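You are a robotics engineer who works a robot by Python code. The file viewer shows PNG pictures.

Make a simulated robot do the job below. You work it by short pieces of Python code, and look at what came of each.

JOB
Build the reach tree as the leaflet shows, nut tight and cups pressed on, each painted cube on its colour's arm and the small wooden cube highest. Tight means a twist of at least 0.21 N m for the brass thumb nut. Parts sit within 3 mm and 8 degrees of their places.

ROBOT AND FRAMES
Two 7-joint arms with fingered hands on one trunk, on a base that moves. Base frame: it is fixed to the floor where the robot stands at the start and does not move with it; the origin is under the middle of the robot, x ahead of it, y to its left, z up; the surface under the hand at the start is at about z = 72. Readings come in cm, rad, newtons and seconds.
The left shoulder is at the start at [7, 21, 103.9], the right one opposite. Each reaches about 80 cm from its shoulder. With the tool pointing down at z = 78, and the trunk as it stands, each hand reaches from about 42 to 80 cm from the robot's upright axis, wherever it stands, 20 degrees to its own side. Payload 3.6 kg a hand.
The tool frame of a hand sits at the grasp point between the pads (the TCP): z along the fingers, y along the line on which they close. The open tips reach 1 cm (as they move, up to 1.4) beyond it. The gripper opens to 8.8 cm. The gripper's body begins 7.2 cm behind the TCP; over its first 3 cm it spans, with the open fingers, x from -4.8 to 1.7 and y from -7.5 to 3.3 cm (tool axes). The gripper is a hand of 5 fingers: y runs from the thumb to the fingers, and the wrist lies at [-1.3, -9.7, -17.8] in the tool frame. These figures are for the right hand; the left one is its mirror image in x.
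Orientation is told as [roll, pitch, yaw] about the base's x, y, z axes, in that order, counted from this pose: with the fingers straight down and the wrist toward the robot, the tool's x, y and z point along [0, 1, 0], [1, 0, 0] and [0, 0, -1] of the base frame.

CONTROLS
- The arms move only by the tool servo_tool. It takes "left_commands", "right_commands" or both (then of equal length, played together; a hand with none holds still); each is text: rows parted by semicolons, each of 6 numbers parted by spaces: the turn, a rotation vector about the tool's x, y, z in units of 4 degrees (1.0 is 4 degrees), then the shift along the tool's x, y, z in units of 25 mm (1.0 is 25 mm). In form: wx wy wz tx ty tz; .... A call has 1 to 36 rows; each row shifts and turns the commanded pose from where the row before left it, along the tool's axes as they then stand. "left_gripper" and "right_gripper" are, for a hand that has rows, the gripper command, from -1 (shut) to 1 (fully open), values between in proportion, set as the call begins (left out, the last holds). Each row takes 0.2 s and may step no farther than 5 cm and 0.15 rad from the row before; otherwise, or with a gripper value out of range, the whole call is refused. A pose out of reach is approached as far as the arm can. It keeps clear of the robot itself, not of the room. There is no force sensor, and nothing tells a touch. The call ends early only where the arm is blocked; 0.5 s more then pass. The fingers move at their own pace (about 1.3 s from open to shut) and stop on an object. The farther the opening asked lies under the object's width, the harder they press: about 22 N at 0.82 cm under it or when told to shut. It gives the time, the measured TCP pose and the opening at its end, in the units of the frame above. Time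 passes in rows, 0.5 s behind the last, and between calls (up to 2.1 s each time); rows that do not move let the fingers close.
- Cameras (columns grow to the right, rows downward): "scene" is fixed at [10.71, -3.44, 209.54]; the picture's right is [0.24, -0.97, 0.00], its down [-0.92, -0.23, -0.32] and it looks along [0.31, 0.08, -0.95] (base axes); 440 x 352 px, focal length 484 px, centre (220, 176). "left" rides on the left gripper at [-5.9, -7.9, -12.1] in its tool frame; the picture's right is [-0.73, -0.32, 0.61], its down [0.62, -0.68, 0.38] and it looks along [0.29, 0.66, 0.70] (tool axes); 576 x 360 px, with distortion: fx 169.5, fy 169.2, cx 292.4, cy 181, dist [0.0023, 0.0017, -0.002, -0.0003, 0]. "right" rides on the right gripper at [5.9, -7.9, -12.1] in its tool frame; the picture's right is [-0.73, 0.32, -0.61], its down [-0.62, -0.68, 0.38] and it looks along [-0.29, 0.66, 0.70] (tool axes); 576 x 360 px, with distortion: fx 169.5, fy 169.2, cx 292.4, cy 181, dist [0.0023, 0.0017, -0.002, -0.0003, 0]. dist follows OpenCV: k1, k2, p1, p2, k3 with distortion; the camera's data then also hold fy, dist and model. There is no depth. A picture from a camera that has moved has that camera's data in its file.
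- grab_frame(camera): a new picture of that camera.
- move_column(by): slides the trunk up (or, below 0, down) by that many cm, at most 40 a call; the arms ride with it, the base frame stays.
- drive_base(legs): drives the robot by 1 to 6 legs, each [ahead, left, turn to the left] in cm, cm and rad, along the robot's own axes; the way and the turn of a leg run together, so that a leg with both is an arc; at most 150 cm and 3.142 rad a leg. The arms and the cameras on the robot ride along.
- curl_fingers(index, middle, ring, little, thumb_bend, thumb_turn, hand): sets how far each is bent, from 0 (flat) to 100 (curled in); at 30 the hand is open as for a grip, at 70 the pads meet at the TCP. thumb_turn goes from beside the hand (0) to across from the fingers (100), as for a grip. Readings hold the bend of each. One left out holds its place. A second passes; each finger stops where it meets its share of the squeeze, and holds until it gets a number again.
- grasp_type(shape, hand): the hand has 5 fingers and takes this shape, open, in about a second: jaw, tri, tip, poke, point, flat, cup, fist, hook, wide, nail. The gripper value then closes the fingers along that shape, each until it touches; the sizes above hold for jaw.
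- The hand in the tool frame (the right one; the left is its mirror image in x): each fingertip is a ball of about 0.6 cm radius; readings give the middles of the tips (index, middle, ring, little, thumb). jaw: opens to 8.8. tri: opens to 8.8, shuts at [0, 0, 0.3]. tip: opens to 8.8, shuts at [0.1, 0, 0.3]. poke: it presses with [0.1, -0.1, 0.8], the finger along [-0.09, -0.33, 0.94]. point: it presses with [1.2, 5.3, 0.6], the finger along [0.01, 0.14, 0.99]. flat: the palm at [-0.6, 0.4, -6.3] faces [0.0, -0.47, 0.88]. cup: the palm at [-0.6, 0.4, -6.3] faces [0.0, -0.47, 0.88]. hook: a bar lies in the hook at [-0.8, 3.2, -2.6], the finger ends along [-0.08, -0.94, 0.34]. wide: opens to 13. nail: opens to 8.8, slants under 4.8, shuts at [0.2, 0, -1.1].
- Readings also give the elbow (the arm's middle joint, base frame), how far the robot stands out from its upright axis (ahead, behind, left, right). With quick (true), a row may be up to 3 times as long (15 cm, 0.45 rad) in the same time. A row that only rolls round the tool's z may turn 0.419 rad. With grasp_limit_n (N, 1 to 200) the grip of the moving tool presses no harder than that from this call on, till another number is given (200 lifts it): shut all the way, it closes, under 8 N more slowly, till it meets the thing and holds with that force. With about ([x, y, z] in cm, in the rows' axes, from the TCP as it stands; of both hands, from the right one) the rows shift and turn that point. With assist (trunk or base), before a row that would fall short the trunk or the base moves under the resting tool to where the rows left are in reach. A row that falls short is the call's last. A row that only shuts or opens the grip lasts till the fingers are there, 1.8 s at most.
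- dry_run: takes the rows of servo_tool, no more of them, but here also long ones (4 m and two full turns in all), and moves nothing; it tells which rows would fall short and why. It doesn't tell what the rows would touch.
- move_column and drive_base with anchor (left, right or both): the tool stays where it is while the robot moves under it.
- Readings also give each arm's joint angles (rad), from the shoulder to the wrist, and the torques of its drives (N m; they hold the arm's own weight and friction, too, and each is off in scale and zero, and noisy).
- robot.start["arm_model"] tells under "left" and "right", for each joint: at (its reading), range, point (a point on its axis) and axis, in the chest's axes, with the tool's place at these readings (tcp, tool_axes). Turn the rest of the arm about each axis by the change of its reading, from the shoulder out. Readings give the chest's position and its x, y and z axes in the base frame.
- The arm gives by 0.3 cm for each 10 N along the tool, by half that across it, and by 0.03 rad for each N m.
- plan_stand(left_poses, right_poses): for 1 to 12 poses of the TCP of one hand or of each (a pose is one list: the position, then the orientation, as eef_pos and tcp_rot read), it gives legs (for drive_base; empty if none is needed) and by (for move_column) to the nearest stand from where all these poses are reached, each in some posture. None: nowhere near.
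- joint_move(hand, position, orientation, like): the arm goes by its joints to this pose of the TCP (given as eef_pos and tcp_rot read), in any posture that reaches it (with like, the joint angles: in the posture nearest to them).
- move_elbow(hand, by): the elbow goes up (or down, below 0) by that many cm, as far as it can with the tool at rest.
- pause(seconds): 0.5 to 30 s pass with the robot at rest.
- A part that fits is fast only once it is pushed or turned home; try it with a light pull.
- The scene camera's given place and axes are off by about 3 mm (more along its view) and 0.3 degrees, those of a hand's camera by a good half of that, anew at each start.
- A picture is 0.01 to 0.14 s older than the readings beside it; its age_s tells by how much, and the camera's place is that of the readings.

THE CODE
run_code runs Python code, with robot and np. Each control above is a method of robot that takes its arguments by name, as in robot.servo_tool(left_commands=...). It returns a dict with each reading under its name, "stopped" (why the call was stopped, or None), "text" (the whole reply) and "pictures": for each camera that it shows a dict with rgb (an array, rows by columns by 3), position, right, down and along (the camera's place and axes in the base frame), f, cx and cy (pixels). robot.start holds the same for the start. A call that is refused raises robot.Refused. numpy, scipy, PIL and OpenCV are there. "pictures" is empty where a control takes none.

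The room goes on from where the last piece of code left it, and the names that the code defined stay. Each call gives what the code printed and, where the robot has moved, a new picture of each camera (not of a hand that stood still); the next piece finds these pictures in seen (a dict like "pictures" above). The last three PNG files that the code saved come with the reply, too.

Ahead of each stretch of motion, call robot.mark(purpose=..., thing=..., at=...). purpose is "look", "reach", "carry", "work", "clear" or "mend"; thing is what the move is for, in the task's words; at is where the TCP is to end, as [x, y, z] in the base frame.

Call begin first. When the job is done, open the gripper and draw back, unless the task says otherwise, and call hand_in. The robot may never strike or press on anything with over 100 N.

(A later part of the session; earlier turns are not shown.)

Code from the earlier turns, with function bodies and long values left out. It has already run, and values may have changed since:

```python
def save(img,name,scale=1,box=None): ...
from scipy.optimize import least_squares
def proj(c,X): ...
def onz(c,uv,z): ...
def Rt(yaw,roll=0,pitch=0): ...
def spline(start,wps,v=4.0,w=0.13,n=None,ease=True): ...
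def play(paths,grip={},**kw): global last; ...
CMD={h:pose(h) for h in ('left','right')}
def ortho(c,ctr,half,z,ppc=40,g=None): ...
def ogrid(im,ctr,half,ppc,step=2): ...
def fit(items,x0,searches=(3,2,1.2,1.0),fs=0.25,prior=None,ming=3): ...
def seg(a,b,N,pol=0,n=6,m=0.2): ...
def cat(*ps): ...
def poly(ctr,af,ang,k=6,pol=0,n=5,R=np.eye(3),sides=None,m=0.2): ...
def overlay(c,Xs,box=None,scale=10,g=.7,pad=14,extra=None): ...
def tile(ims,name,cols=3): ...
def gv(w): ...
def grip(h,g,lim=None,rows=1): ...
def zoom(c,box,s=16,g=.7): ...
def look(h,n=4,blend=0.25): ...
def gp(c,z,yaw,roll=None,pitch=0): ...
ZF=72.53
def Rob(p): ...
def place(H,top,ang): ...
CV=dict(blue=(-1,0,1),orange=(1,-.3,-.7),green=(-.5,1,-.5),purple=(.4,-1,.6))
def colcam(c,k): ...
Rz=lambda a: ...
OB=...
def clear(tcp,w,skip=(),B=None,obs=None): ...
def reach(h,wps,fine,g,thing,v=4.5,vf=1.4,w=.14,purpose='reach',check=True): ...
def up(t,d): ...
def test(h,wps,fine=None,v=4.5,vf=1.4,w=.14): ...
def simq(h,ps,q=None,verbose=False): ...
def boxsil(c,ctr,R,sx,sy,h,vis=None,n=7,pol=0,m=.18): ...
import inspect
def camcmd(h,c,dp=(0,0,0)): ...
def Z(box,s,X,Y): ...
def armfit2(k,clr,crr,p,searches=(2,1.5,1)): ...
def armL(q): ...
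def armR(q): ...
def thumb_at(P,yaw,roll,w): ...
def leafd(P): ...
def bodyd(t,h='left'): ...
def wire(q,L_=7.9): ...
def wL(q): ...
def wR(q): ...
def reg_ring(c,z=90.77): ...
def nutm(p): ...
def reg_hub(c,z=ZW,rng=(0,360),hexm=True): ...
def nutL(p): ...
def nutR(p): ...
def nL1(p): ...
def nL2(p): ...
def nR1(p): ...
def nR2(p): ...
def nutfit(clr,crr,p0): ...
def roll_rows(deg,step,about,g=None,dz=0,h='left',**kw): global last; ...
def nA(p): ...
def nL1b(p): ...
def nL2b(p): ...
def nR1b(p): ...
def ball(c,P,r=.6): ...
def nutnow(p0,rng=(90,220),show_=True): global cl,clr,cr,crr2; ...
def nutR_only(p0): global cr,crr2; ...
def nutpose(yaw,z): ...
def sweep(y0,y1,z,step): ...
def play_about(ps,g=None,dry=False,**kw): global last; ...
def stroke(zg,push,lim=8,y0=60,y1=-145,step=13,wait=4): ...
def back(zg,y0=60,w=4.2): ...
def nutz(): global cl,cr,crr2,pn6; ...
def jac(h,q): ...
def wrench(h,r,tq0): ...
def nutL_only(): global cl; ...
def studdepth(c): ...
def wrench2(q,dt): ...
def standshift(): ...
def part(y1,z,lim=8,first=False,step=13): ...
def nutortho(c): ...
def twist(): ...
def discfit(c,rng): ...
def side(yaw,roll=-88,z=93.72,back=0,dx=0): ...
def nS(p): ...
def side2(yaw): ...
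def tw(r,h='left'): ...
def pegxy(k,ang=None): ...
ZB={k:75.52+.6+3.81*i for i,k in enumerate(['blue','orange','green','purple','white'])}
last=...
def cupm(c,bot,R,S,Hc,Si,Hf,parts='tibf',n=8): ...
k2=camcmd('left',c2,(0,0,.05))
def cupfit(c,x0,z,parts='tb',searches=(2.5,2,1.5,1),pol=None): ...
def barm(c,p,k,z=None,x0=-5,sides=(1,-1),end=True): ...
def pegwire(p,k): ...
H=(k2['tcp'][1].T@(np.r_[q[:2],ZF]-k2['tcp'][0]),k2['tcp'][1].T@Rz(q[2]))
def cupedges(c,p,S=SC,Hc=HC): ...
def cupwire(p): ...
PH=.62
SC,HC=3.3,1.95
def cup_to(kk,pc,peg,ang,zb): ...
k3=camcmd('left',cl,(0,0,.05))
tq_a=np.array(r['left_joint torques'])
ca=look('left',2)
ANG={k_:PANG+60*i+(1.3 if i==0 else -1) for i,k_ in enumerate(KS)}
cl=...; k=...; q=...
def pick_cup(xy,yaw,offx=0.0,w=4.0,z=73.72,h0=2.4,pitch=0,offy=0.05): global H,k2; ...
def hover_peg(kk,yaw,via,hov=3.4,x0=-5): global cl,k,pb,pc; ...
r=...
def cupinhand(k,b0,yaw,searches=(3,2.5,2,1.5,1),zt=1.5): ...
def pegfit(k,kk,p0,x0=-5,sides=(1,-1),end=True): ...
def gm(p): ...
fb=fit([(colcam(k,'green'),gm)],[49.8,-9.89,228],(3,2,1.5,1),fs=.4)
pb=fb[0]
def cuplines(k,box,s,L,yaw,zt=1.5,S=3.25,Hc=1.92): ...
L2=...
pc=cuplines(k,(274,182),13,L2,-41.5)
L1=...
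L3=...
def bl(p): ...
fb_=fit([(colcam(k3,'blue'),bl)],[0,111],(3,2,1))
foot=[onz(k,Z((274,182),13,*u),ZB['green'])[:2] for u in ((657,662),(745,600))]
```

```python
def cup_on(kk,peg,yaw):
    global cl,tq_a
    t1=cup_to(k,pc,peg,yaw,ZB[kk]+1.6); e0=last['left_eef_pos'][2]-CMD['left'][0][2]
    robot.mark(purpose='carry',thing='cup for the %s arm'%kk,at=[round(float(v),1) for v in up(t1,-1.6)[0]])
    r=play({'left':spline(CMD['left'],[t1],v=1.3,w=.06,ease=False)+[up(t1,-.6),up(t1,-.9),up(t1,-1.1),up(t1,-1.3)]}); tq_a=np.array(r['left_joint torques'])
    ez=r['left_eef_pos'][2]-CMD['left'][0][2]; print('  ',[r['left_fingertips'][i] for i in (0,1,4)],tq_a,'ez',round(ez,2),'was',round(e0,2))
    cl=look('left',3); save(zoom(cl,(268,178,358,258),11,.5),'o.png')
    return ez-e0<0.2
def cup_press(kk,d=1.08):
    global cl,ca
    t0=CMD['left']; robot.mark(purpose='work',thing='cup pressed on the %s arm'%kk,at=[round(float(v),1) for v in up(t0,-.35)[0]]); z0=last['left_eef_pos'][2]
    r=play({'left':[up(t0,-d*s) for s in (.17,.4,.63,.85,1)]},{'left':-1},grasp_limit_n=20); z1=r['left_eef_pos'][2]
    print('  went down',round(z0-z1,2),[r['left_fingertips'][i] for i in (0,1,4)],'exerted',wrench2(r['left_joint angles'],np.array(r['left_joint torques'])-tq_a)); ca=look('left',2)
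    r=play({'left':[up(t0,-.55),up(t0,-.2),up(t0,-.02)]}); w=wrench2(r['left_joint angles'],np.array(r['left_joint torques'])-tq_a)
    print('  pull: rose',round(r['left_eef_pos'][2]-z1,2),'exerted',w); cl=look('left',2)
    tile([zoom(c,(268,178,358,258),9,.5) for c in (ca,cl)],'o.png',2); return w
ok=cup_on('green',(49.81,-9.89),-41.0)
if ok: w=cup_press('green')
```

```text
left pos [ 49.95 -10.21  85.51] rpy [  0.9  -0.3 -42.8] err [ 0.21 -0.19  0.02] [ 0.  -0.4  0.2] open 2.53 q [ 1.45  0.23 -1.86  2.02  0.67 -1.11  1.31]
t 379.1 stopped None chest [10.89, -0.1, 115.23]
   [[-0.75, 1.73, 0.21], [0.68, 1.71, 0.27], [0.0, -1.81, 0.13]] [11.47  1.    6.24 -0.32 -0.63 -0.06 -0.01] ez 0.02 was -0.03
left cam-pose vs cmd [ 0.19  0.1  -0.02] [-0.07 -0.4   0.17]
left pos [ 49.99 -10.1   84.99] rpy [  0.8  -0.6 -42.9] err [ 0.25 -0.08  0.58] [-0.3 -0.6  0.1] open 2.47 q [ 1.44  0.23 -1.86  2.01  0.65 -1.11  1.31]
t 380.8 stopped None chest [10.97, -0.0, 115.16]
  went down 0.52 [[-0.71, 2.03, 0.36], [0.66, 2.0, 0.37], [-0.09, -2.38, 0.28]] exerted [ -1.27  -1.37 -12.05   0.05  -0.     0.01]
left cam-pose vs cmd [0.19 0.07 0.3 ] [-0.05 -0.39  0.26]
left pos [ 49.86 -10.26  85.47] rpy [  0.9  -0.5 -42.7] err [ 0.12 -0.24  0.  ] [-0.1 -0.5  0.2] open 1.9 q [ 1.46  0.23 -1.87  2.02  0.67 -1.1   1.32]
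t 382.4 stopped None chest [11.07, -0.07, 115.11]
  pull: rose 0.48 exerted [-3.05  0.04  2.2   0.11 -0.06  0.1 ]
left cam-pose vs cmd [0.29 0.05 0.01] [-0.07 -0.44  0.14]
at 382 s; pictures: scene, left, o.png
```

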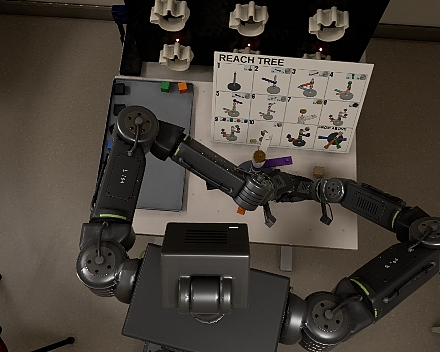

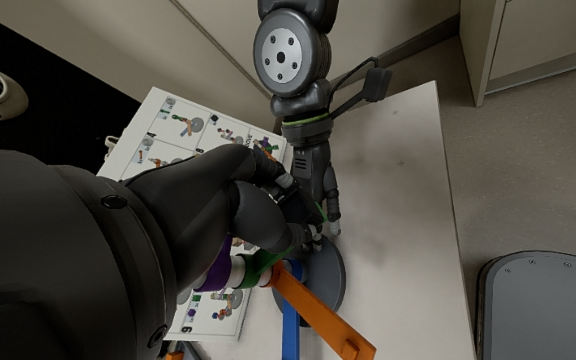

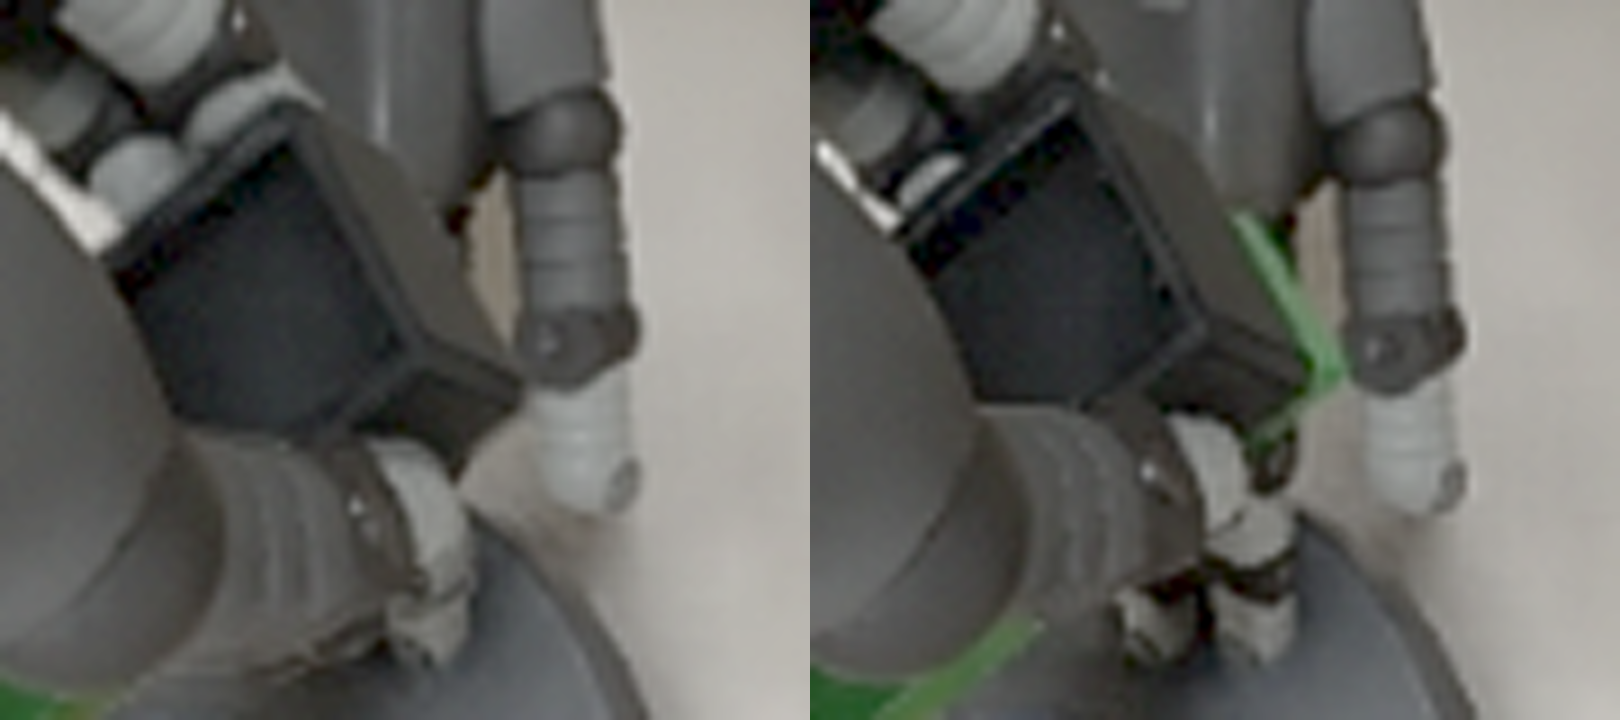

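```python
print(last['left_fingertips'],last['left_bend'])
cl=look('left',4); k4=camcmd('left',cl,(0,0,0)); cr=look('right',4)
T=[k4['tcp'][0]+k4['tcp'][1]@np.array(last['left_fingertips'][i]) for i in (0,1,4)]
tile([overlay(k4,np.vstack([ball(k4,P) for P in T]),scale=12,g=.45,box=(268,175,345,245),extra=gm(pb)[0]),zoom(cr,(320,0,440,70),8,.5)],'o.png',2)
```

```text
[[-0.71, 1.67, 0.22], [0.76, 1.72, 0.24], [2.11, -0.34, -5.5], [3.01, -0.48, -5.88], [-0.11, -1.74, 0.3]] [59.0, 60.0, 100.0, 100.0, 61.0, 100.0]
left cam-pose vs cmd [0.29 0.05 0.01] [-0.07 -0.44  0.14]
right cam-pose vs cmd [0.07 0.39 0.8 ] [ 2.12 -0.93  0.14]
at 382 s; pictures: o.png
```

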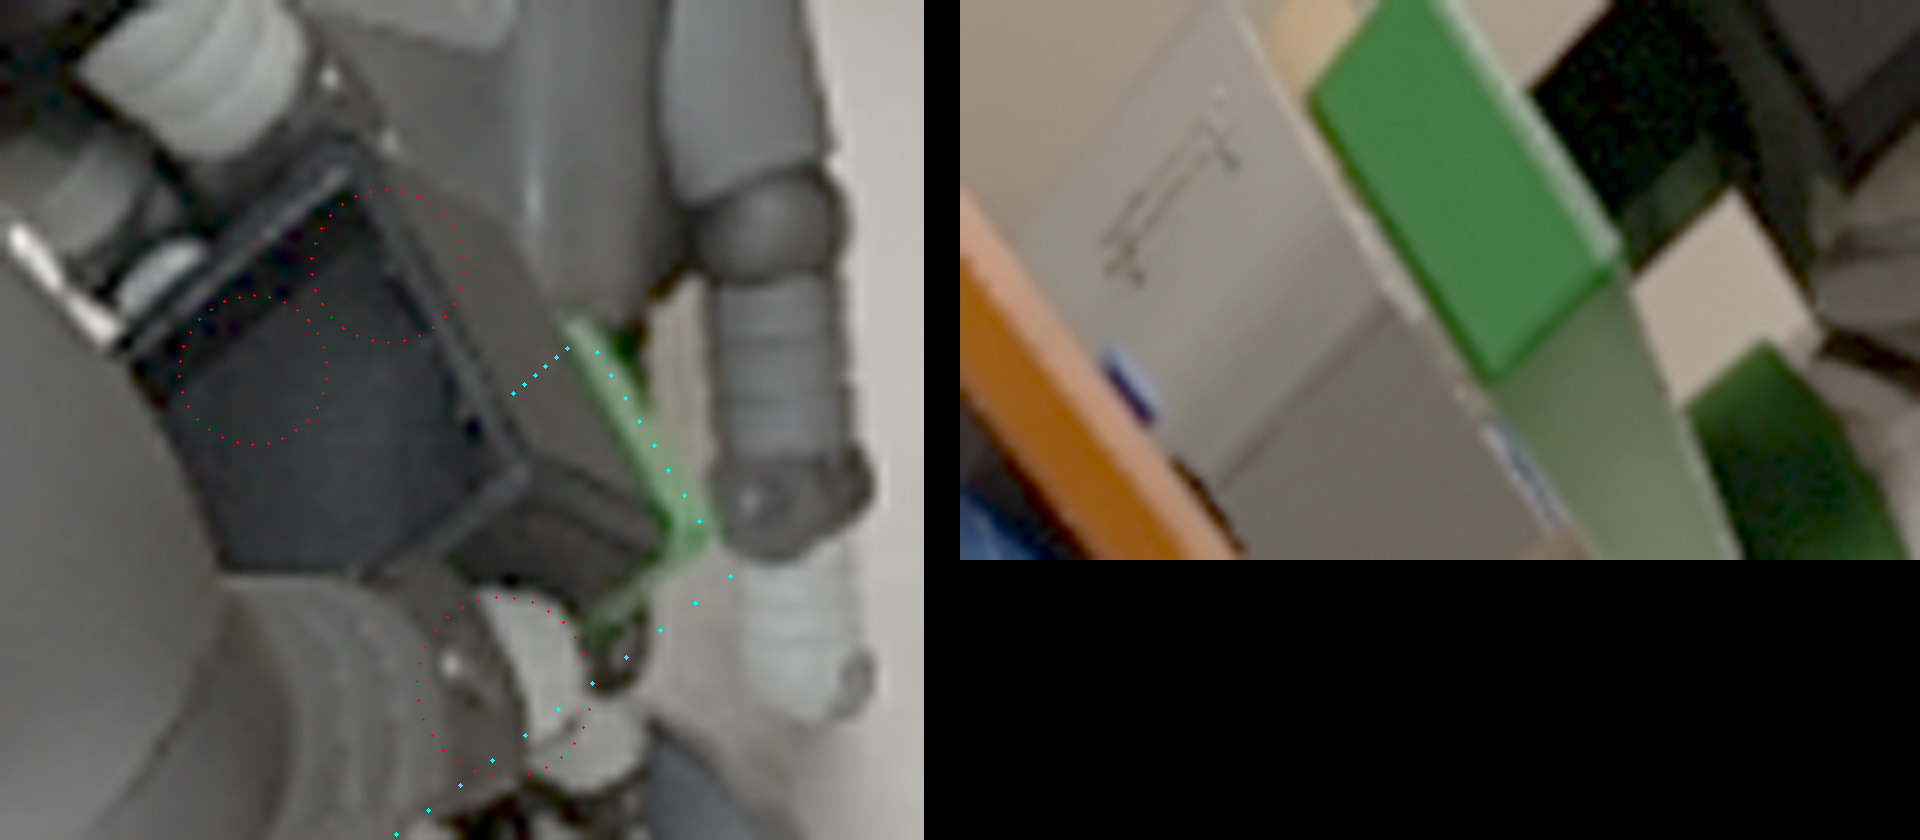

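```python
L4={'ft':[(110,350),(345,130)],'sb':[(520,265),(668,525)],'st':[(385,170),(530,455)],'nt':[(525,490),(440,555)],'nb':[(665,560),(585,612)]}
for zt in (1.0,1.15): p_=cuplines(k4,(268,175),12,L4,-41,zt=zt)
cor=onz(k4,Z((268,175),12,716,548),ZB['green']-.6)[:2]; print('peg from corner now',cor-Rz(229)[:2,:2]@[1.4,-1.05])
cor=onz(k,Z((274,182),13,897,617),ZB['green']-.6)[:2]; print('peg from corner at hover',cor-Rz(229)[:2,:2]@[1.4,-1.05])
# side view: cup and peg
fb_=np.array([49.81+.2,-9.89+.05,229])
save(overlay(cr,cupwire(np.r_[p_[:2]+[.2,.05],p_[2:]]),scale=9,g=.4,box=(340,0,460,70),extra=np.vstack([pegwire(fb_,'green'),poly(np.r_[fb_[:2],ZB['green']]+Rz(229)@[.35,0,0],2.1,229,k=4,m=0)[0]])),'o.png')
```

```text
cup [ 50.09 -10.1   84.47   0.56  -1.29 -41.61] in tool [0.16 0.31 1.  ] tilt in tool [-0.57  1.29 -0.  ] res [-0.3  0.8 -0.2 -0.2  0.4 -0.   0.   0.   0.4 -0.1  0.  -0.1]
cup [ 50.2  -10.14  84.32   0.2   -1.42 -41.91] in tool [0.21 0.42 1.15] tilt in tool [-0.9   1.11 -0.01] res [-0.1  1.1 -0.2 -0.2  0.4  0.  -0.  -0.   0.6  0.2  0.  -0.1]
peg from corner now [ 49.96 -10.  ]
peg from corner at hover [49.81 -9.83]
at 382 s; pictures: o.png
```

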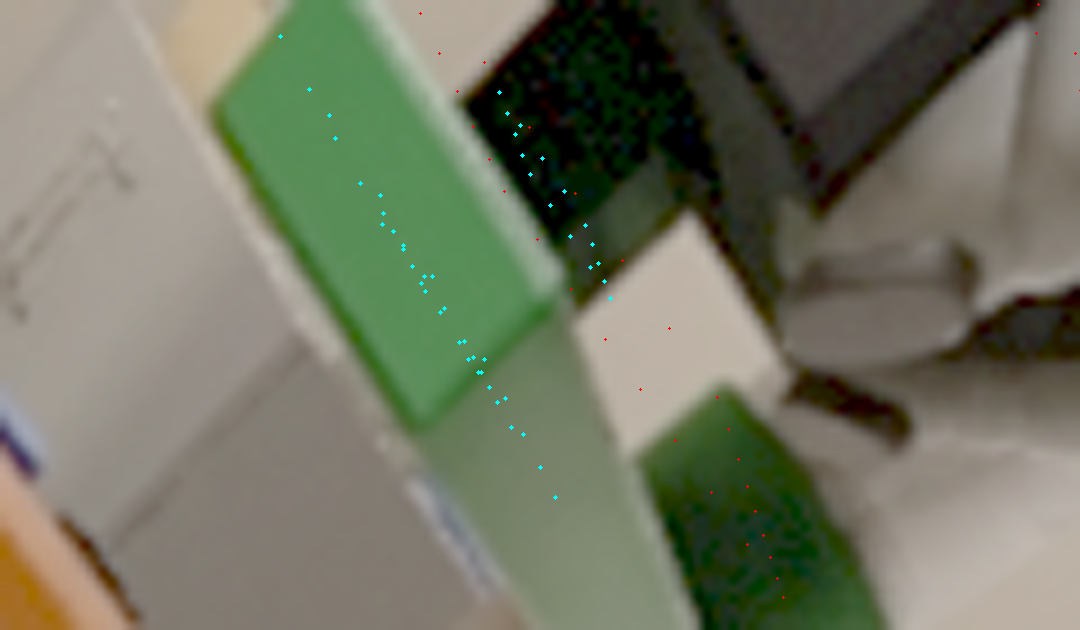

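```python
t0=CMD['left']; t1=(t0[0]+[-.12,.04,0],Rz(.5)@t0[1]); z0=last['left_eef_pos'][2]
robot.mark(purpose='mend',thing='cup pressed on the green arm',at=[round(float(v),1) for v in up(t1,-.75)[0]])
r=play({'left':[t1]+[up(t1,-d_) for d_ in (.25,.5,.75,1.0,1.25,1.5)]}); z1=r['left_eef_pos'][2]
print('  went down',round(z0-z1,2),[r['left_fingertips'][i] for i in (0,1,4)],'exerted',wrench2(r['left_joint angles'],np.array(r['left_joint torques'])-tq_a))
cl=look('left',3); cr=look('right',3)
tile([zoom(cl,(268,175,345,245),11,.45),zoom(cr,(340,0,460,70),9,.4)],'o.png',2)
```

```text
left pos [ 49.9  -10.11  84.49] rpy [  0.9  -0.5 -42.3] err [ 0.28 -0.13  0.52] [-0.1 -0.6  0.1] open 2.13 q [ 1.43  0.22 -1.88  2.01  0.63 -1.11  1.34]
t 384.4 stopped None chest [10.89, 0.01, 115.1]
  went down 0.98 [[-0.74, 1.91, 0.42], [0.68, 1.86, 0.4], [0.0, -1.91, 0.32]] exerted [-1.42 -2.8  -7.01  0.14  0.1   0.03]
left cam-pose vs cmd [0.25 0.07 0.38] [-0.05 -0.55  0.32]
right cam-pose vs cmd [0.15 0.23 0.77] [ 2.1  -0.89 -0.05]
at 385 s; pictures: scene, left
```

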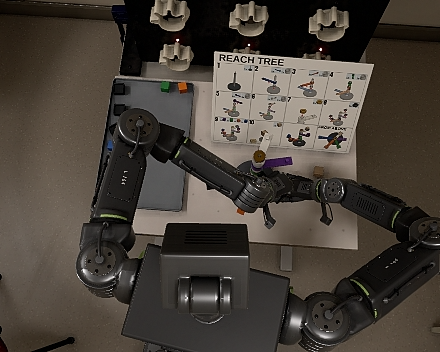

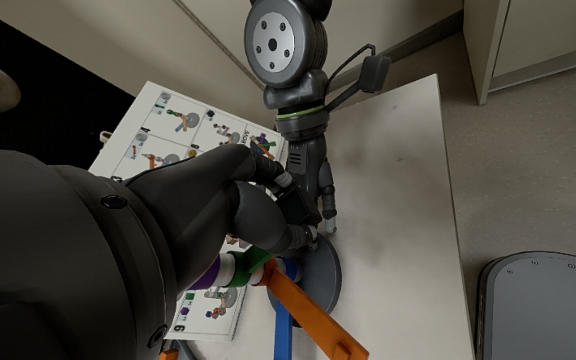

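View /tmp/o.png

```text
The path /tmp/o.png does not exist. Please provide a valid path.
```

```python
import os; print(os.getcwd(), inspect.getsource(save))
tile([zoom(cl,(268,175,345,245),10,.45),zoom(cr,(340,0,460,70),7,.4)],'o.png',2)
```

```text
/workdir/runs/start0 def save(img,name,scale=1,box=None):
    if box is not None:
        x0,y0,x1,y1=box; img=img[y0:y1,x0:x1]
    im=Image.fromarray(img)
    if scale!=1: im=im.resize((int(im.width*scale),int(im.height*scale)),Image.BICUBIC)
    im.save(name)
at 385 s; pictures: o.png
```

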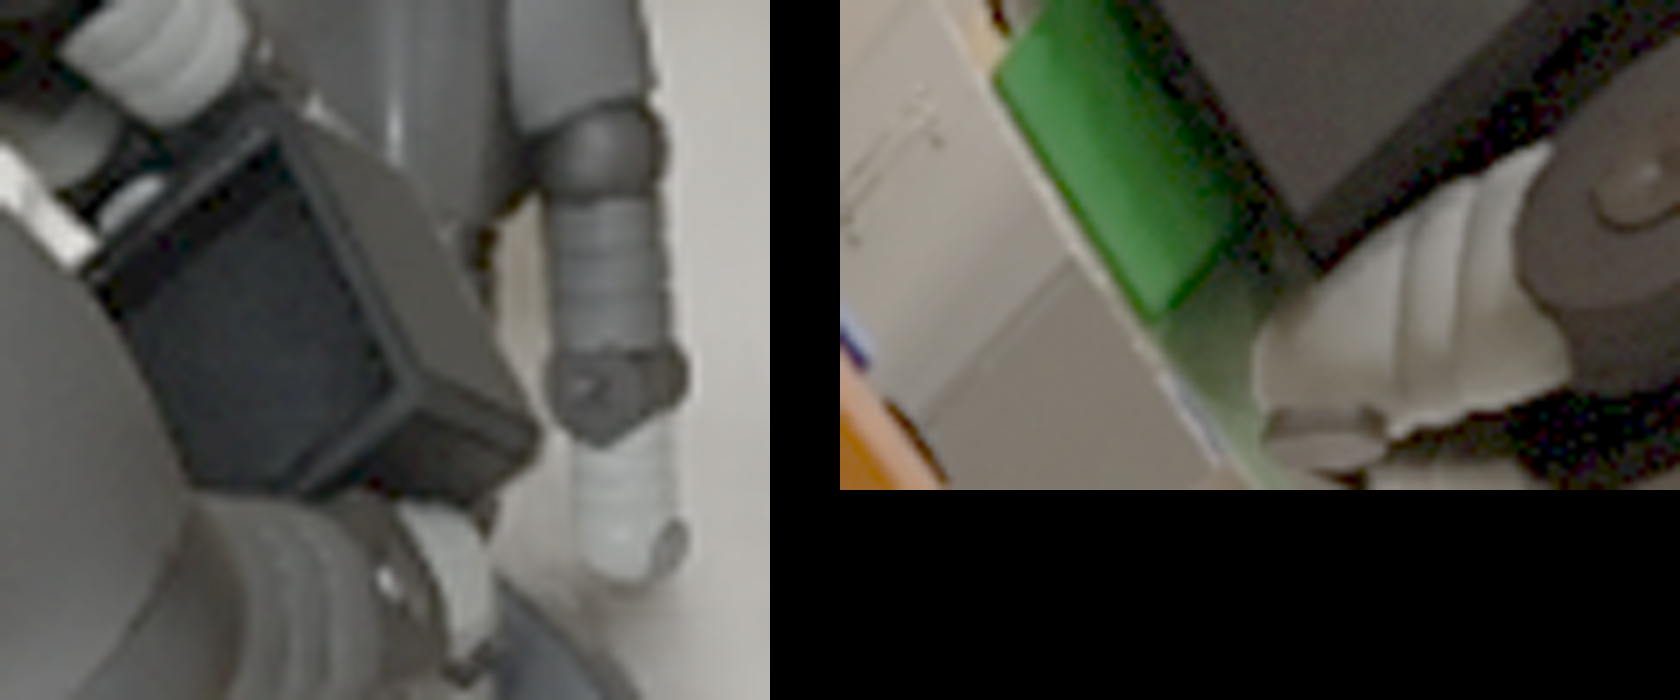

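```python
t0=CMD['left']; robot.mark(purpose='clear',thing='cup on the green arm',at=[round(float(v),1) for v in up(t0,5)[0]])
r=play({'left':[t0,up(t0,.2),up(t0,.5)]},{'left':gv(4.3)},grasp_limit_n=10)
CGR=camcmd('left',look('left',3),(0,0,0)); cr=look('right',3)
c3xy=np.array([61.55,41.9]); yaw=-42
t=gp(c3xy,73.72,yaw,0); p,R=CMD['left']
A=[(p+[0,0,4],R),(np.array([47.5,0,91.]),Rt(-40,0)),(np.array([52,20,89.]),Rt(-40,0)),(np.array([60,38,82.]),Rt(yaw,0)),up(t,4.5)]
ps=test('left',A,[up(t,2.4)]); q=None
for i in range(0,len(ps),3): q=simq('left',ps[i:i+3],q,verbose=True)
tile([zoom(CGR,(268,175,345,245),10,.45),zoom(cr,(340,0,460,70),7,.4)],'o.png',2)
```

```text
left pos [ 49.85 -10.05  84.52] rpy [  0.9  -0.4 -42.3] err [ 0.23 -0.07  0.05] [-0.1 -0.4  0.1] open 4.03 q [ 1.43  0.22 -1.88  2.01  0.64 -1.11  1.33]
t 386.4 stopped None chest [11.09, -0.08, 115.22]
left cam-pose vs cmd [ 0.27 -0.05  0.11] [-0.06 -0.31  0.16]
right cam-pose vs cmd [0.16 0.23 0.77] [ 2.11 -0.87  0.03]
17 every row is in reach
q [ 1.55  0.47 -1.83  2.29  0.74 -1.15  1.33] e 0.0 elbow [ 46.44  32.29 114.14] maxstep 0.14 min|q6| 1.12 min elbow z 112
q [ 1.63  0.96 -1.95  2.42  0.78 -0.92  1.03] e 0.01 elbow [ 37.6   44.49 115.44] maxstep 0.17 min|q6| 0.92 min elbow z 115
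q [ 1.74  1.32 -2.1   2.25  1.12 -0.64  0.39] e 0.01 elbow [ 27.94  49.95 115.53] maxstep 0.24 min|q6| 0.64 min elbow z 116
q [ 1.69  1.34 -2.16  1.81  1.79 -0.5  -0.47] e 0.02 elbow [ 27.21  50.19 114.83] maxstep 0.32 min|q6| 0.50 min elbow z 115
q [ 1.41  1.22 -2.    1.33  2.39 -0.57 -1.18] e 0.0 elbow [ 30.55  48.72 112.03] maxstep 0.32 min|q6| 0.52 min elbow z 112
q [ 1.33  1.18 -1.98  1.28  2.46 -0.55 -1.25] e 0.0 elbow [ 31.23  48.25 110.93] maxstep 0.04 min|q6| 0.55 min elbow z 111
at 386 s; pictures: scene, left, o.png
```

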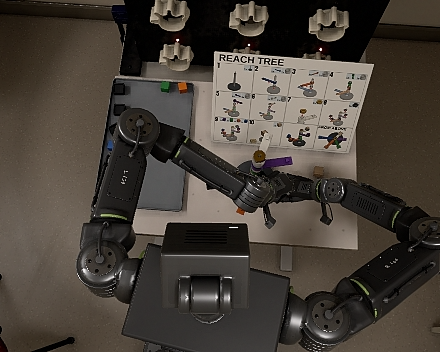

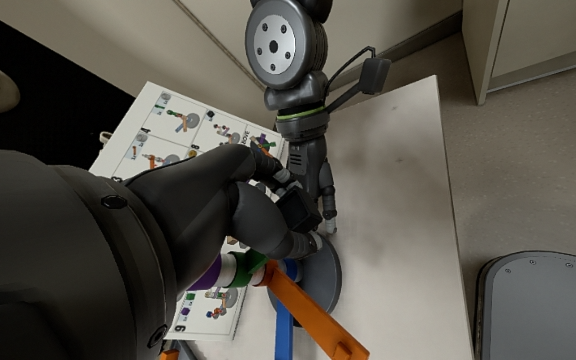

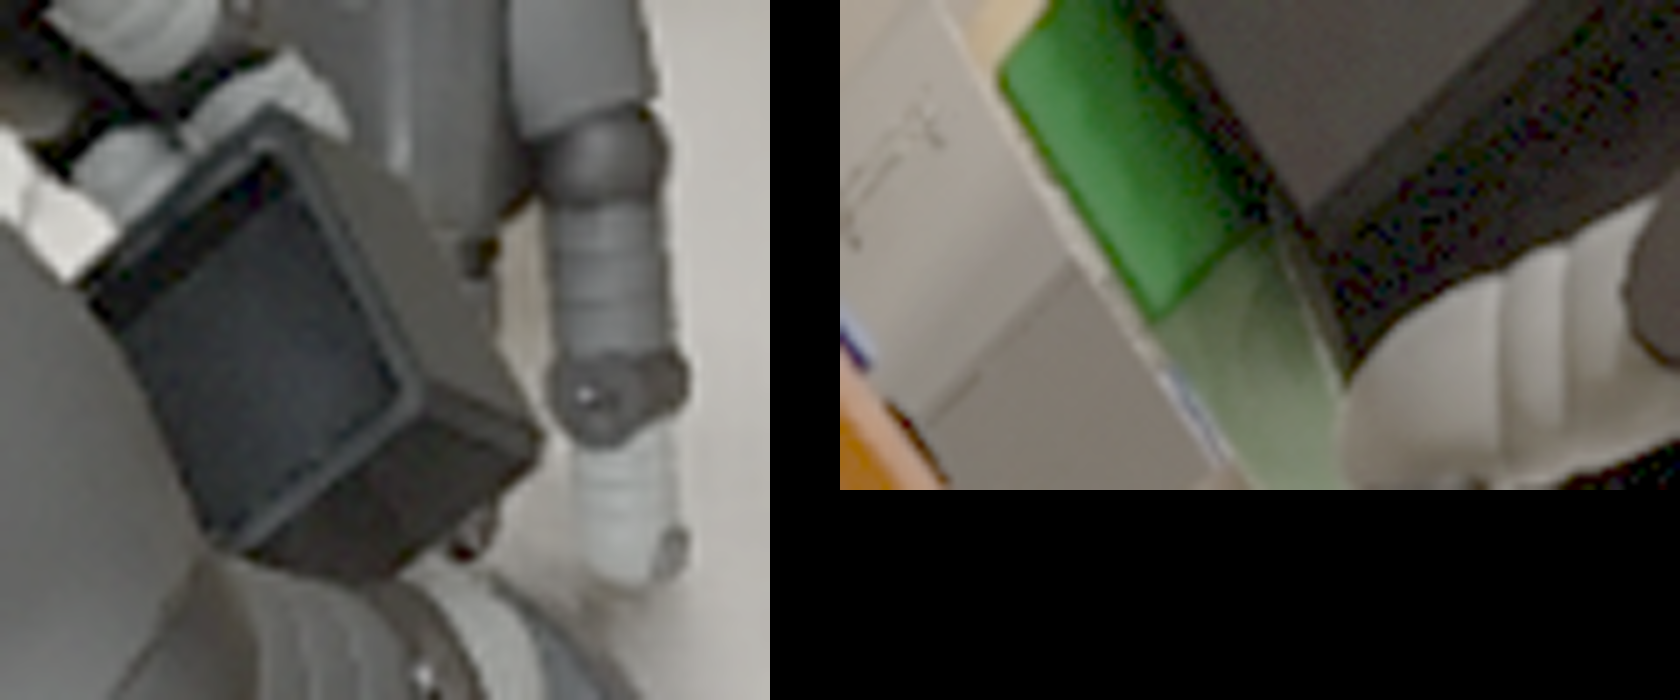

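```python
import inspect
r=reach('left',A,[up(t,2.4)],None,'cup',vf=1.6)
cl=look('left'); k=camcmd('left',cl,(0,0,.05)); f=cupfit(k,[*c3xy,48],ZF,'tb',(4,3,2,1.5,1)); print(f[:3])
p=np.r_[f[0][:2],ZF,0,0,f[0][2]]
tile([overlay(k,cupwire(p),scale=10,g=.5),ogrid(ortho(k,c3xy,4,ZF+HC,100,.5),c3xy,4,100,1)],'o.png',2)
```

```text
17 rows: every row is in reach
left pos [61.88 41.54 76.5 ] rpy [  0.1  -0.1 -41.9] err [ 0.29 -0.33  0.08] [-0.  -0.1  0.1] open 3.99 q [ 1.21  1.18 -1.81  1.27  2.35 -0.56 -1.19]
t 391.3 stopped None chest [10.83, 0.04, 115.97]
  elbow [31.13, 48.57, 110.35] tips [[-0.75, 2.74, 0.38], [0.69, 2.68, 0.3], [0.0, -2.71, 0.33]]
left cam-pose vs cmd [0.29 0.02 0.02] [-0.09 -0.08  0.13]
(array([61.54, 42.1 , 46.18]), 0.18060681517922755, 43)
at 391 s; pictures: scene, left, o.png
```

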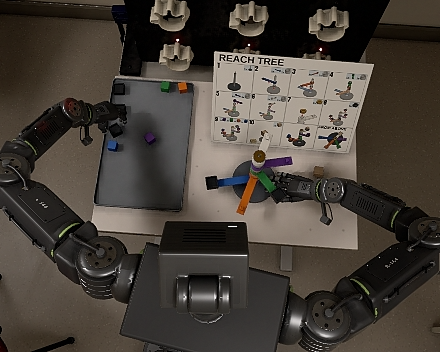

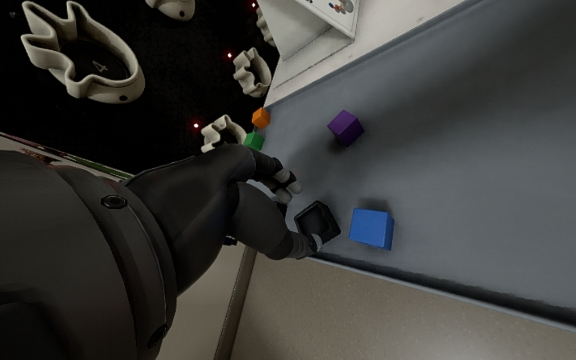

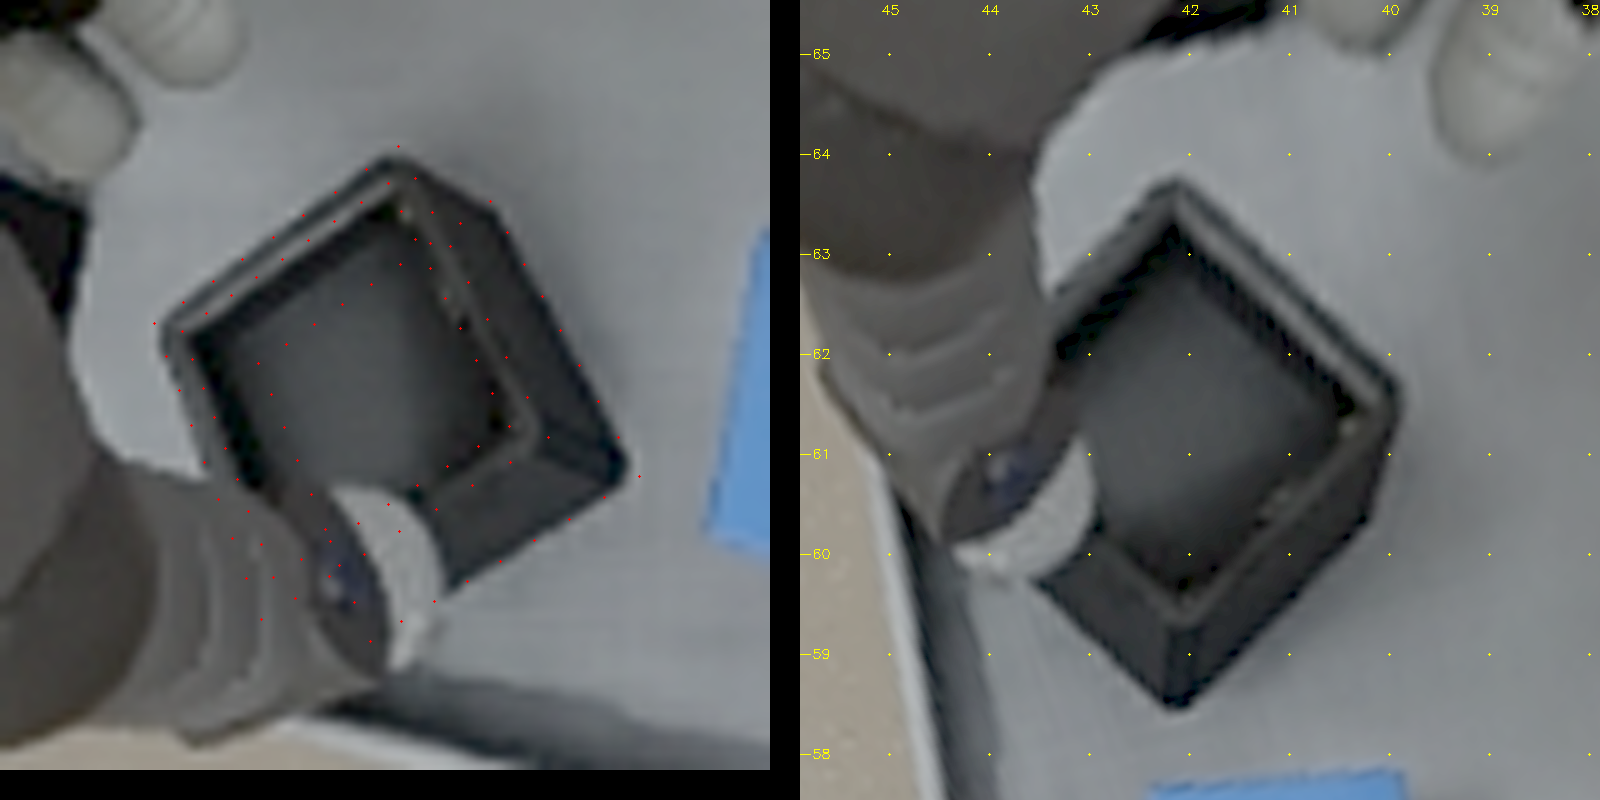

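```python
K3=k
save(ogrid(ortho(k,(60,43.5),4,73.75,110,.6),(60,43.5),4,110,1),'o.png')
src=inspect.getsource(pick_cup).replace("offy=0.05):","offy=0.05,lim=10):").replace("grip('left',-1,14)","grip('left',-1,lim)")
exec(src)
```

```text
at 391 s; pictures: o.png
```

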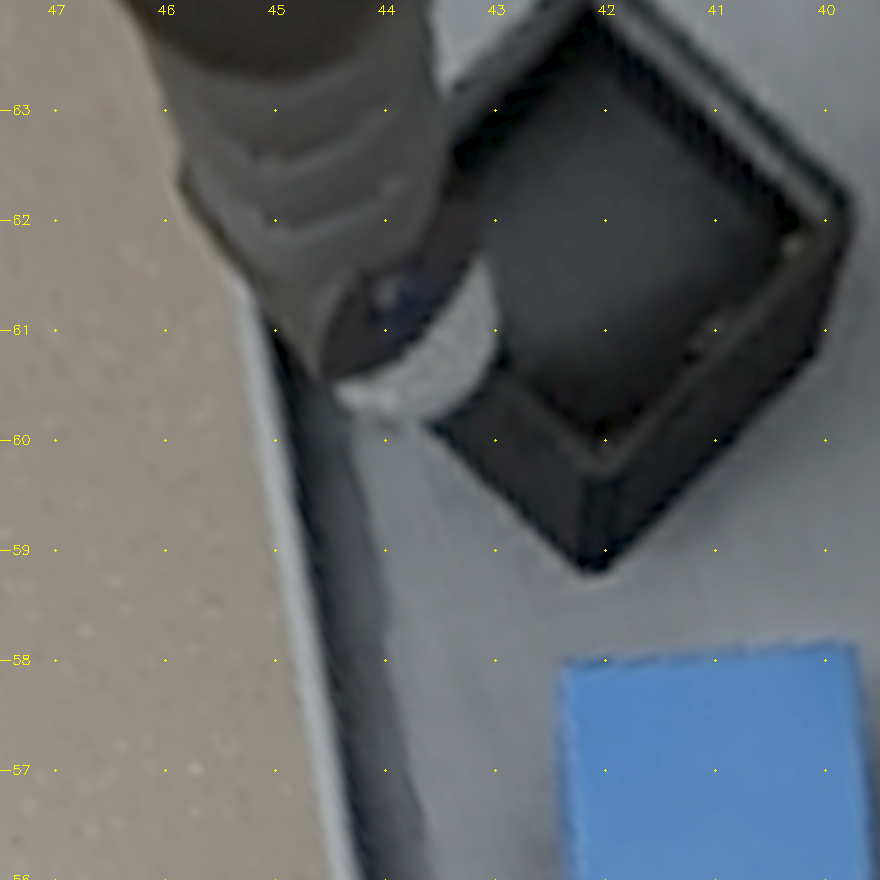

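```python
r=pick_cup(np.array([61.54,42.1]),-44,0.0,4.0)
save(zoom(k2,(268,178,358,268),10,.5),'o.png')
```

```text
left pos [61.62 42.   74.12] rpy [  0.   -0.1 -43.9] err [ 0.12 -0.13  0.1 ] [-0.1 -0.1  0.1] open 3.96 q [ 1.12  1.13 -1.75  1.18  2.42 -0.59 -1.33]
t 392.4 stopped None chest [10.84, 0.03, 115.97]
   [[-0.75, 2.74, 0.38], [0.76, 2.65, 0.29], [0.02, -2.63, 0.25]]
left pos [61.61 41.96 74.11] rpy [  0.1  -0.1 -43.9] err [ 0.11 -0.17  0.09] [ 0.  -0.2  0.1] open 2.99 q [ 1.12  1.13 -1.75  1.18  2.42 -0.59 -1.32]
t 393.9 stopped None chest [10.83, 0.03, 115.97]
  tips [[-0.75, 2.0, 0.31], [0.72, 2.01, 0.3], [2.16, -0.57, -5.11], [2.99, -0.72, -5.57], [0.05, -2.21, 0.22]]
left cam-pose vs cmd [ 0.18  0.09 -0.06] [-0.12  0.02  0.14]
  H [0.   0.2  1.54]
at 394 s; pictures: scene, left, o.png
```

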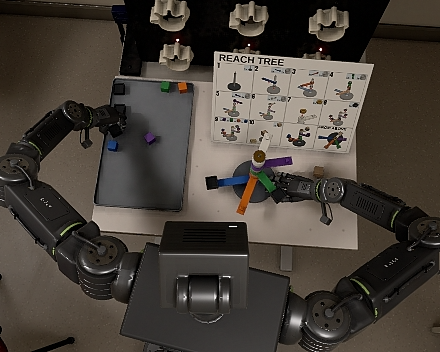

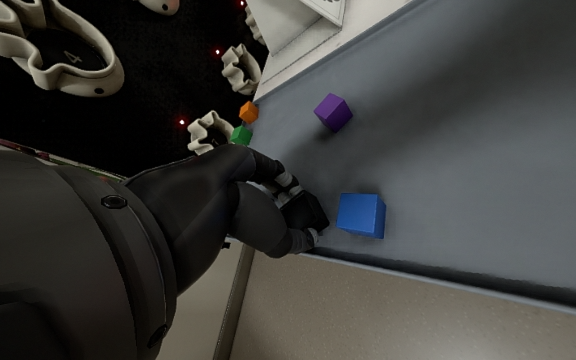

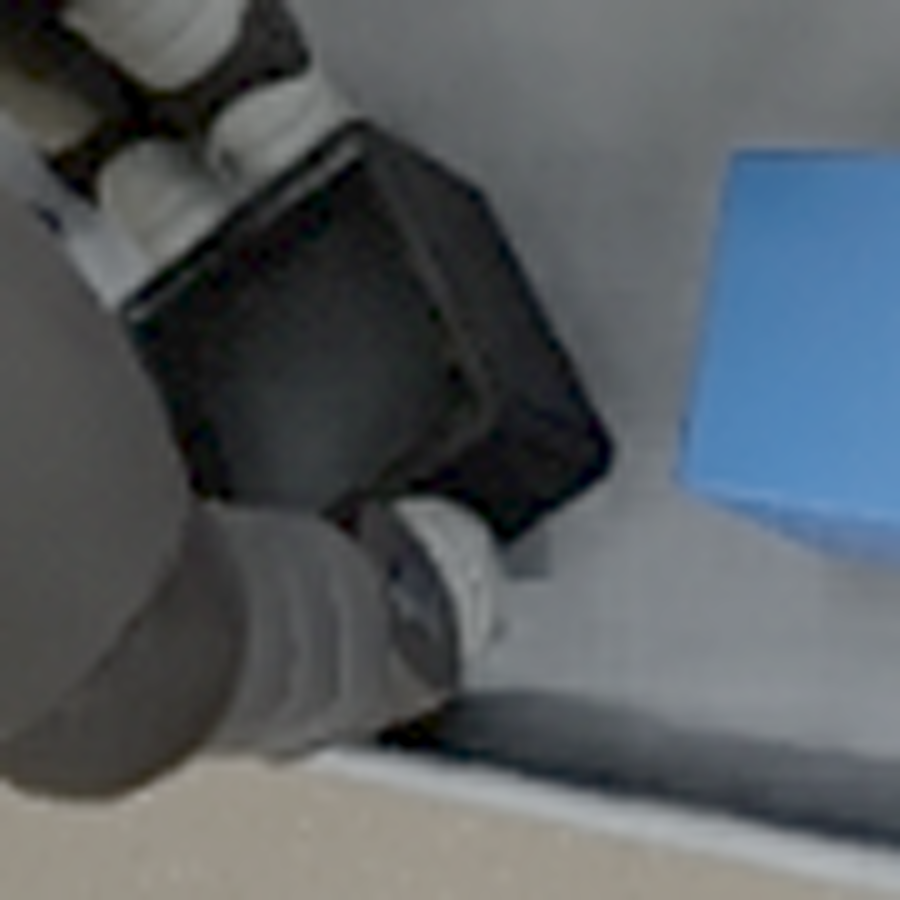

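```python
box=(268,178,358,268)
p3=cuplines(k2,box,10,{'ft':[(130,305),(350,122)],'sb':[(490,198),(610,440)],'nb':[(608,475),(520,535)],'st':[(378,165),(492,400)],'nt':[(480,435),(410,478)],'up':[(378,124),(475,178)]},-44,zt=k2['tcp'][0][2]-ZF)
pa=cupinhand(k2,p3,-44,zt=k2['tcp'][0][2]-ZF)
Rk=k2['tcp'][1]; H=(Rk.T@(p3[:3]-k2['tcp'][0]),Rk.T@Rz(p3[5])); print(H[0]); P3tool=(H[0].copy(),Rk.T@Rob(p3))
P=pegxy('orange',ANG['orange'])-[.2,.03]; print(P, clear(place(H,(*P,ZB['orange']),-11.5),4.0))
r=hover_peg('orange',-11.5,[((56,31,84),-34),((47,10,86),-16)],hov=3.2)
```

```text
cup [ 61.45  42.07  72.53  -2.13   2.84 -46.32] in tool [-0.08  0.    1.54] tilt in tool [ 0.56 -3.51 -0.  ] res [-0.1 -0.1 -0.2 -0.2  0.1  0.2 -0.5  0.2  0.2 -0.3  0.5  0.2 -0.1  0.1]
cup (array([ 61.52,  42.17,  72.53,   2.37,   0.29, -43.54]), 0.1815773418397383, 52) in tool [ 0.04 -0.02  1.54]
[-0.08  0.    1.54]
[45.19 -0.66] (9, None, None)
15 rows: every row is in reach
left pos [45.37 -0.77 85.32] rpy [ 0.1 -0.2 -9.3] err [ 0.17 -0.2   0.03] [ 0.1 -0.2 -0.2] open 0.0 q [ 1.71  0.15 -2.2   2.32  0.65 -1.41  2.25]
t 398.5 stopped None chest [11.06, 0.01, 116.18]
  elbow [48.5, 23.19, 118.94] tips [[-0.67, 0.25, 0.35], [0.81, 0.25, 0.29], [0.03, 0.06, 0.21]]
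left cam-pose vs cmd [ 0.41 -0.16  0.08] [-0.09 -0.18 -0.26]
Traceback (most recent call last):
  File "code202", line 6, in <module>
    r=hover_peg('orange',-11.5,[((56,31,84),-34),((47,10,86),-16)],hov=3.2)
  File "code188", line 16, in hover_peg
    cl=look('left'); k=camcmd('left',cl,(0,0,.05)); b0=k['tcp'][0]+k['tcp'][1]@H[0]
  File "code43", line 12, in look
    k=cam_at(h,*tcp); k['rgb']=c['rgb']; o=adjust(k,MC[h]); o['tcp']=tcp; o['raw']=c; return o
  File "code10", line 8, in cam_at
    t,A=MNT[h]; c={k:P[h][k] for k in ('f','fy','cx','cy','dist')}; M=A@R.T
                     ~^^^
IndexError: only integers, slices (`:`), ellipsis (`...`), numpy.newaxis (`None`) and integer or boolean arrays are valid indices
at 399 s; pictures: scene, right, left
```

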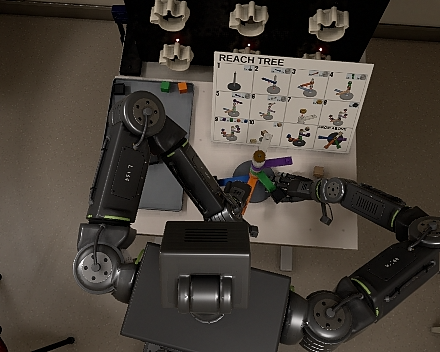

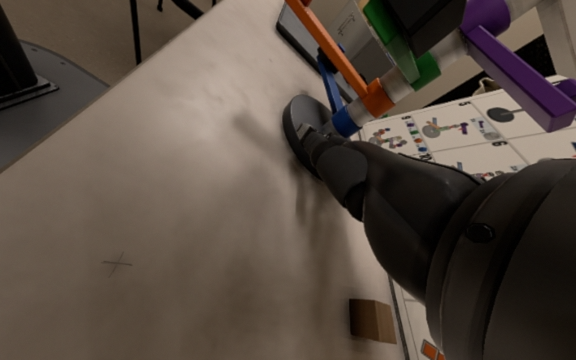

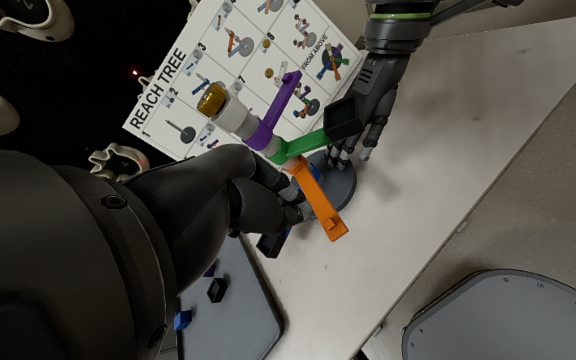

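```python
P=robot.start['pictures']; print({h:{k:P[h].get(k) for k in ('f','fy','cx','cy','dist')} for h in P})
cl=look('left'); k=camcmd('left',cl,(0,0,.05)); KO=k; cs=look('scene')
tile([zoom(k,(165,245,265,345),8,.5),zoom(cs,(85,65,205,215),5,.5)],'o.png',2)
print(onz(k,np.array([216.,290.]),73.5),onz(k,np.array([183.,320.]),73.7),onz(k,np.array([209.,271.]),73.7))
```

```text
{'scene': {'f': 483.6, 'fy': None, 'cx': 220.0, 'cy': 176.0, 'dist': None}, 'right': {'f': 169.5, 'fy': 169.2, 'cx': 292.4, 'cy': 181.0, 'dist': array([ 0.,  0., -0., -0.,  0.])}, 'left': {'f': 169.5, 'fy': 169.2, 'cx': 292.4, 'cy': 181.0, 'dist': array([ 0.,  0., -0., -0.,  0.])}}
left cam-pose vs cmd [ 0.41 -0.16  0.08] [-0.09 -0.18 -0.26]
[55.4  28.67 73.5 ] [56.1  40.87 73.7 ] [60.59 30.07 73.7 ]
at 399 s; pictures: o.png
```

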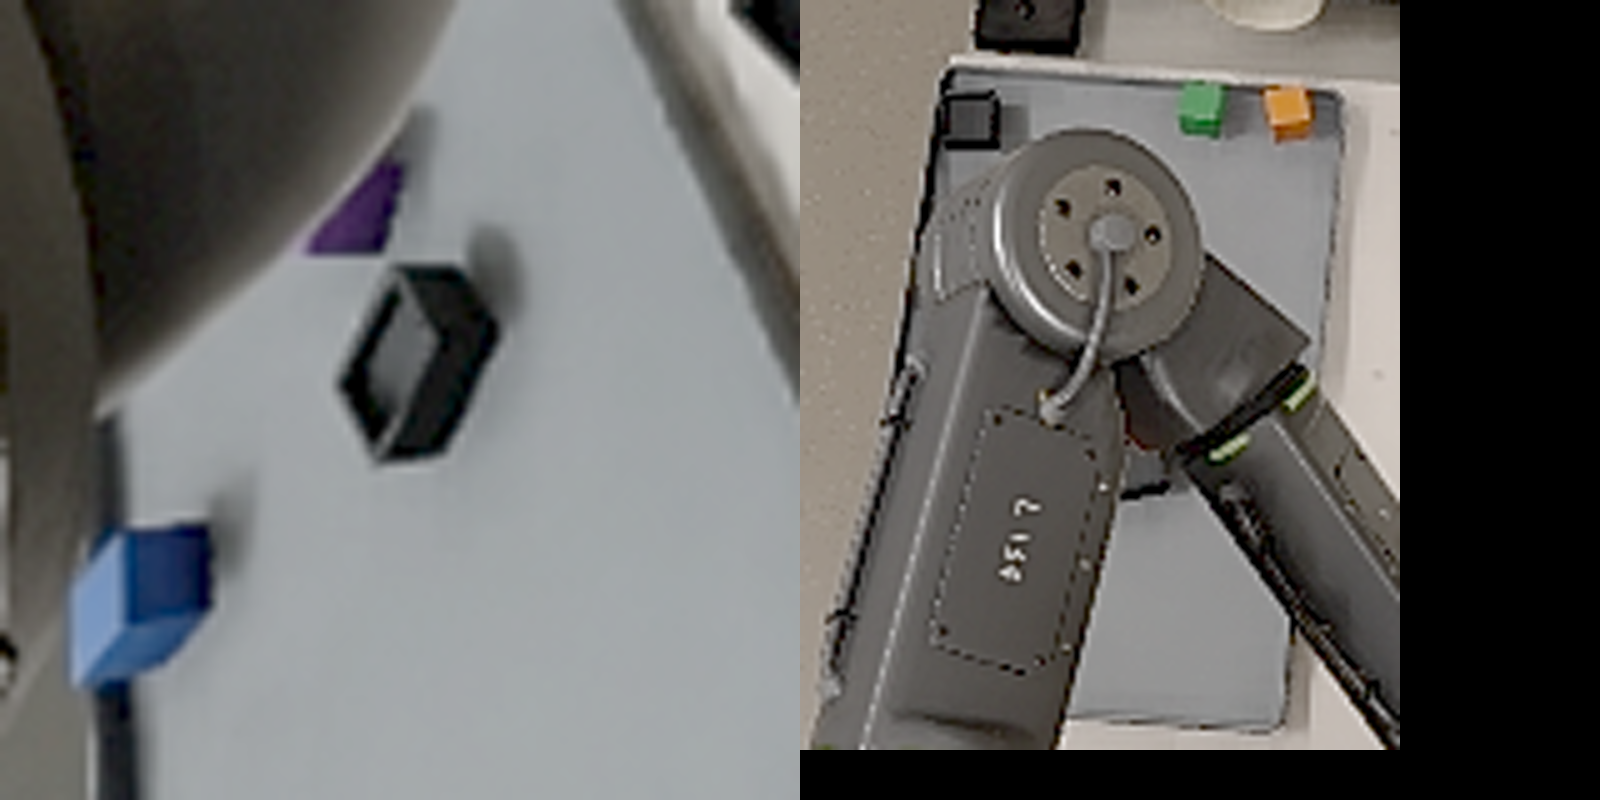

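```python
bx=(165,245,265,345)
for u,z in (((398,268),ZF+HC),((440,335),ZF+HC),((380,462),ZF+HC),((337,385),ZF+HC),((462,268),ZF),((500,330),ZF),((445,455),ZF)): print(onz(k,Z(bx,8,*u),z))
best=None
for a in (-10,0,10,20,30):
    f=cupfit(k,[55.4,28.7,a],ZF,'tb',(3,2,1.5,1)); print(f[:3])
p=np.r_[f[0][:2],ZF,0,0,f[0][2]]
tile([overlay(k,cupwire(p),scale=14,g=.5),ogrid(ortho(cs,(57,30),7,ZF+HC,50,.5),(57,30),7,50,1)],'o.png',2)
print(OB)
```

```text
[57.2  27.39 74.48]
[54.62 26.09 74.48]
[53.23 28.92 74.48]
[55.94 30.38 74.48]
[57.22 27.48 72.53]
[54.84 26.38 72.53]
[53.33 29.18 72.53]
(array([55.36, 28.34, 25.2 ]), 0.14001183227650654, 46)
(array([55.37, 28.37, 26.42]), 0.12996040149672455, 47)
(array([55.37, 28.37, 26.43]), 0.12879446126240945, 47)
(array([55.37, 28.37, 26.43]), 0.12934725779831466, 47)
(array([55.37, 28.37, 26.43]), 0.12901860740781068, 47)
{'nut': ('c', 49.0, 34.4, 1.55, 74.2), 'cubeP': ('b', 61.5, 31.05, 1.22, 1.22, 48, 75.0), 'cubeB': ('b', 56.45, 41.15, 1.22, 1.22, 5, 75.0), 'cubeG': ('b', 79.55, 31.4, 1.22, 1.22, 6, 75.0), 'cubeO': ('b', 80.53, 25.97, 1.22, 1.22, 27, 75.0), 'cup1': ('b', 45.7, 19.7, 1.65, 1.65, 18, 74.3), 'cup2': ('b', 51.5, 40.6, 1.65, 1.65, 54, 74.3), 'cup3': ('b', 61.8, 42.1, 1.65, 1.65, 48, 74.3), 'cup4': ('b', 68.2, 42.8, 1.65, 1.65, 8, 74.3), 'cup5': ('b', 75.0, 44.8, 1.65, 1.65, 14, 74.3), 'rimF': ('b', 80.75, 35.2, 0.2, 12.3, 9.3, 73.75), 'rimL': ('b', 58.4, 44.0, 20.3, 0.2, 9.5, 73.75), 'rimR': ('b', 62.3, 19.5, 20.3, 0.2, 9.5, 73.75)}
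at 399 s; pictures: o.png
```

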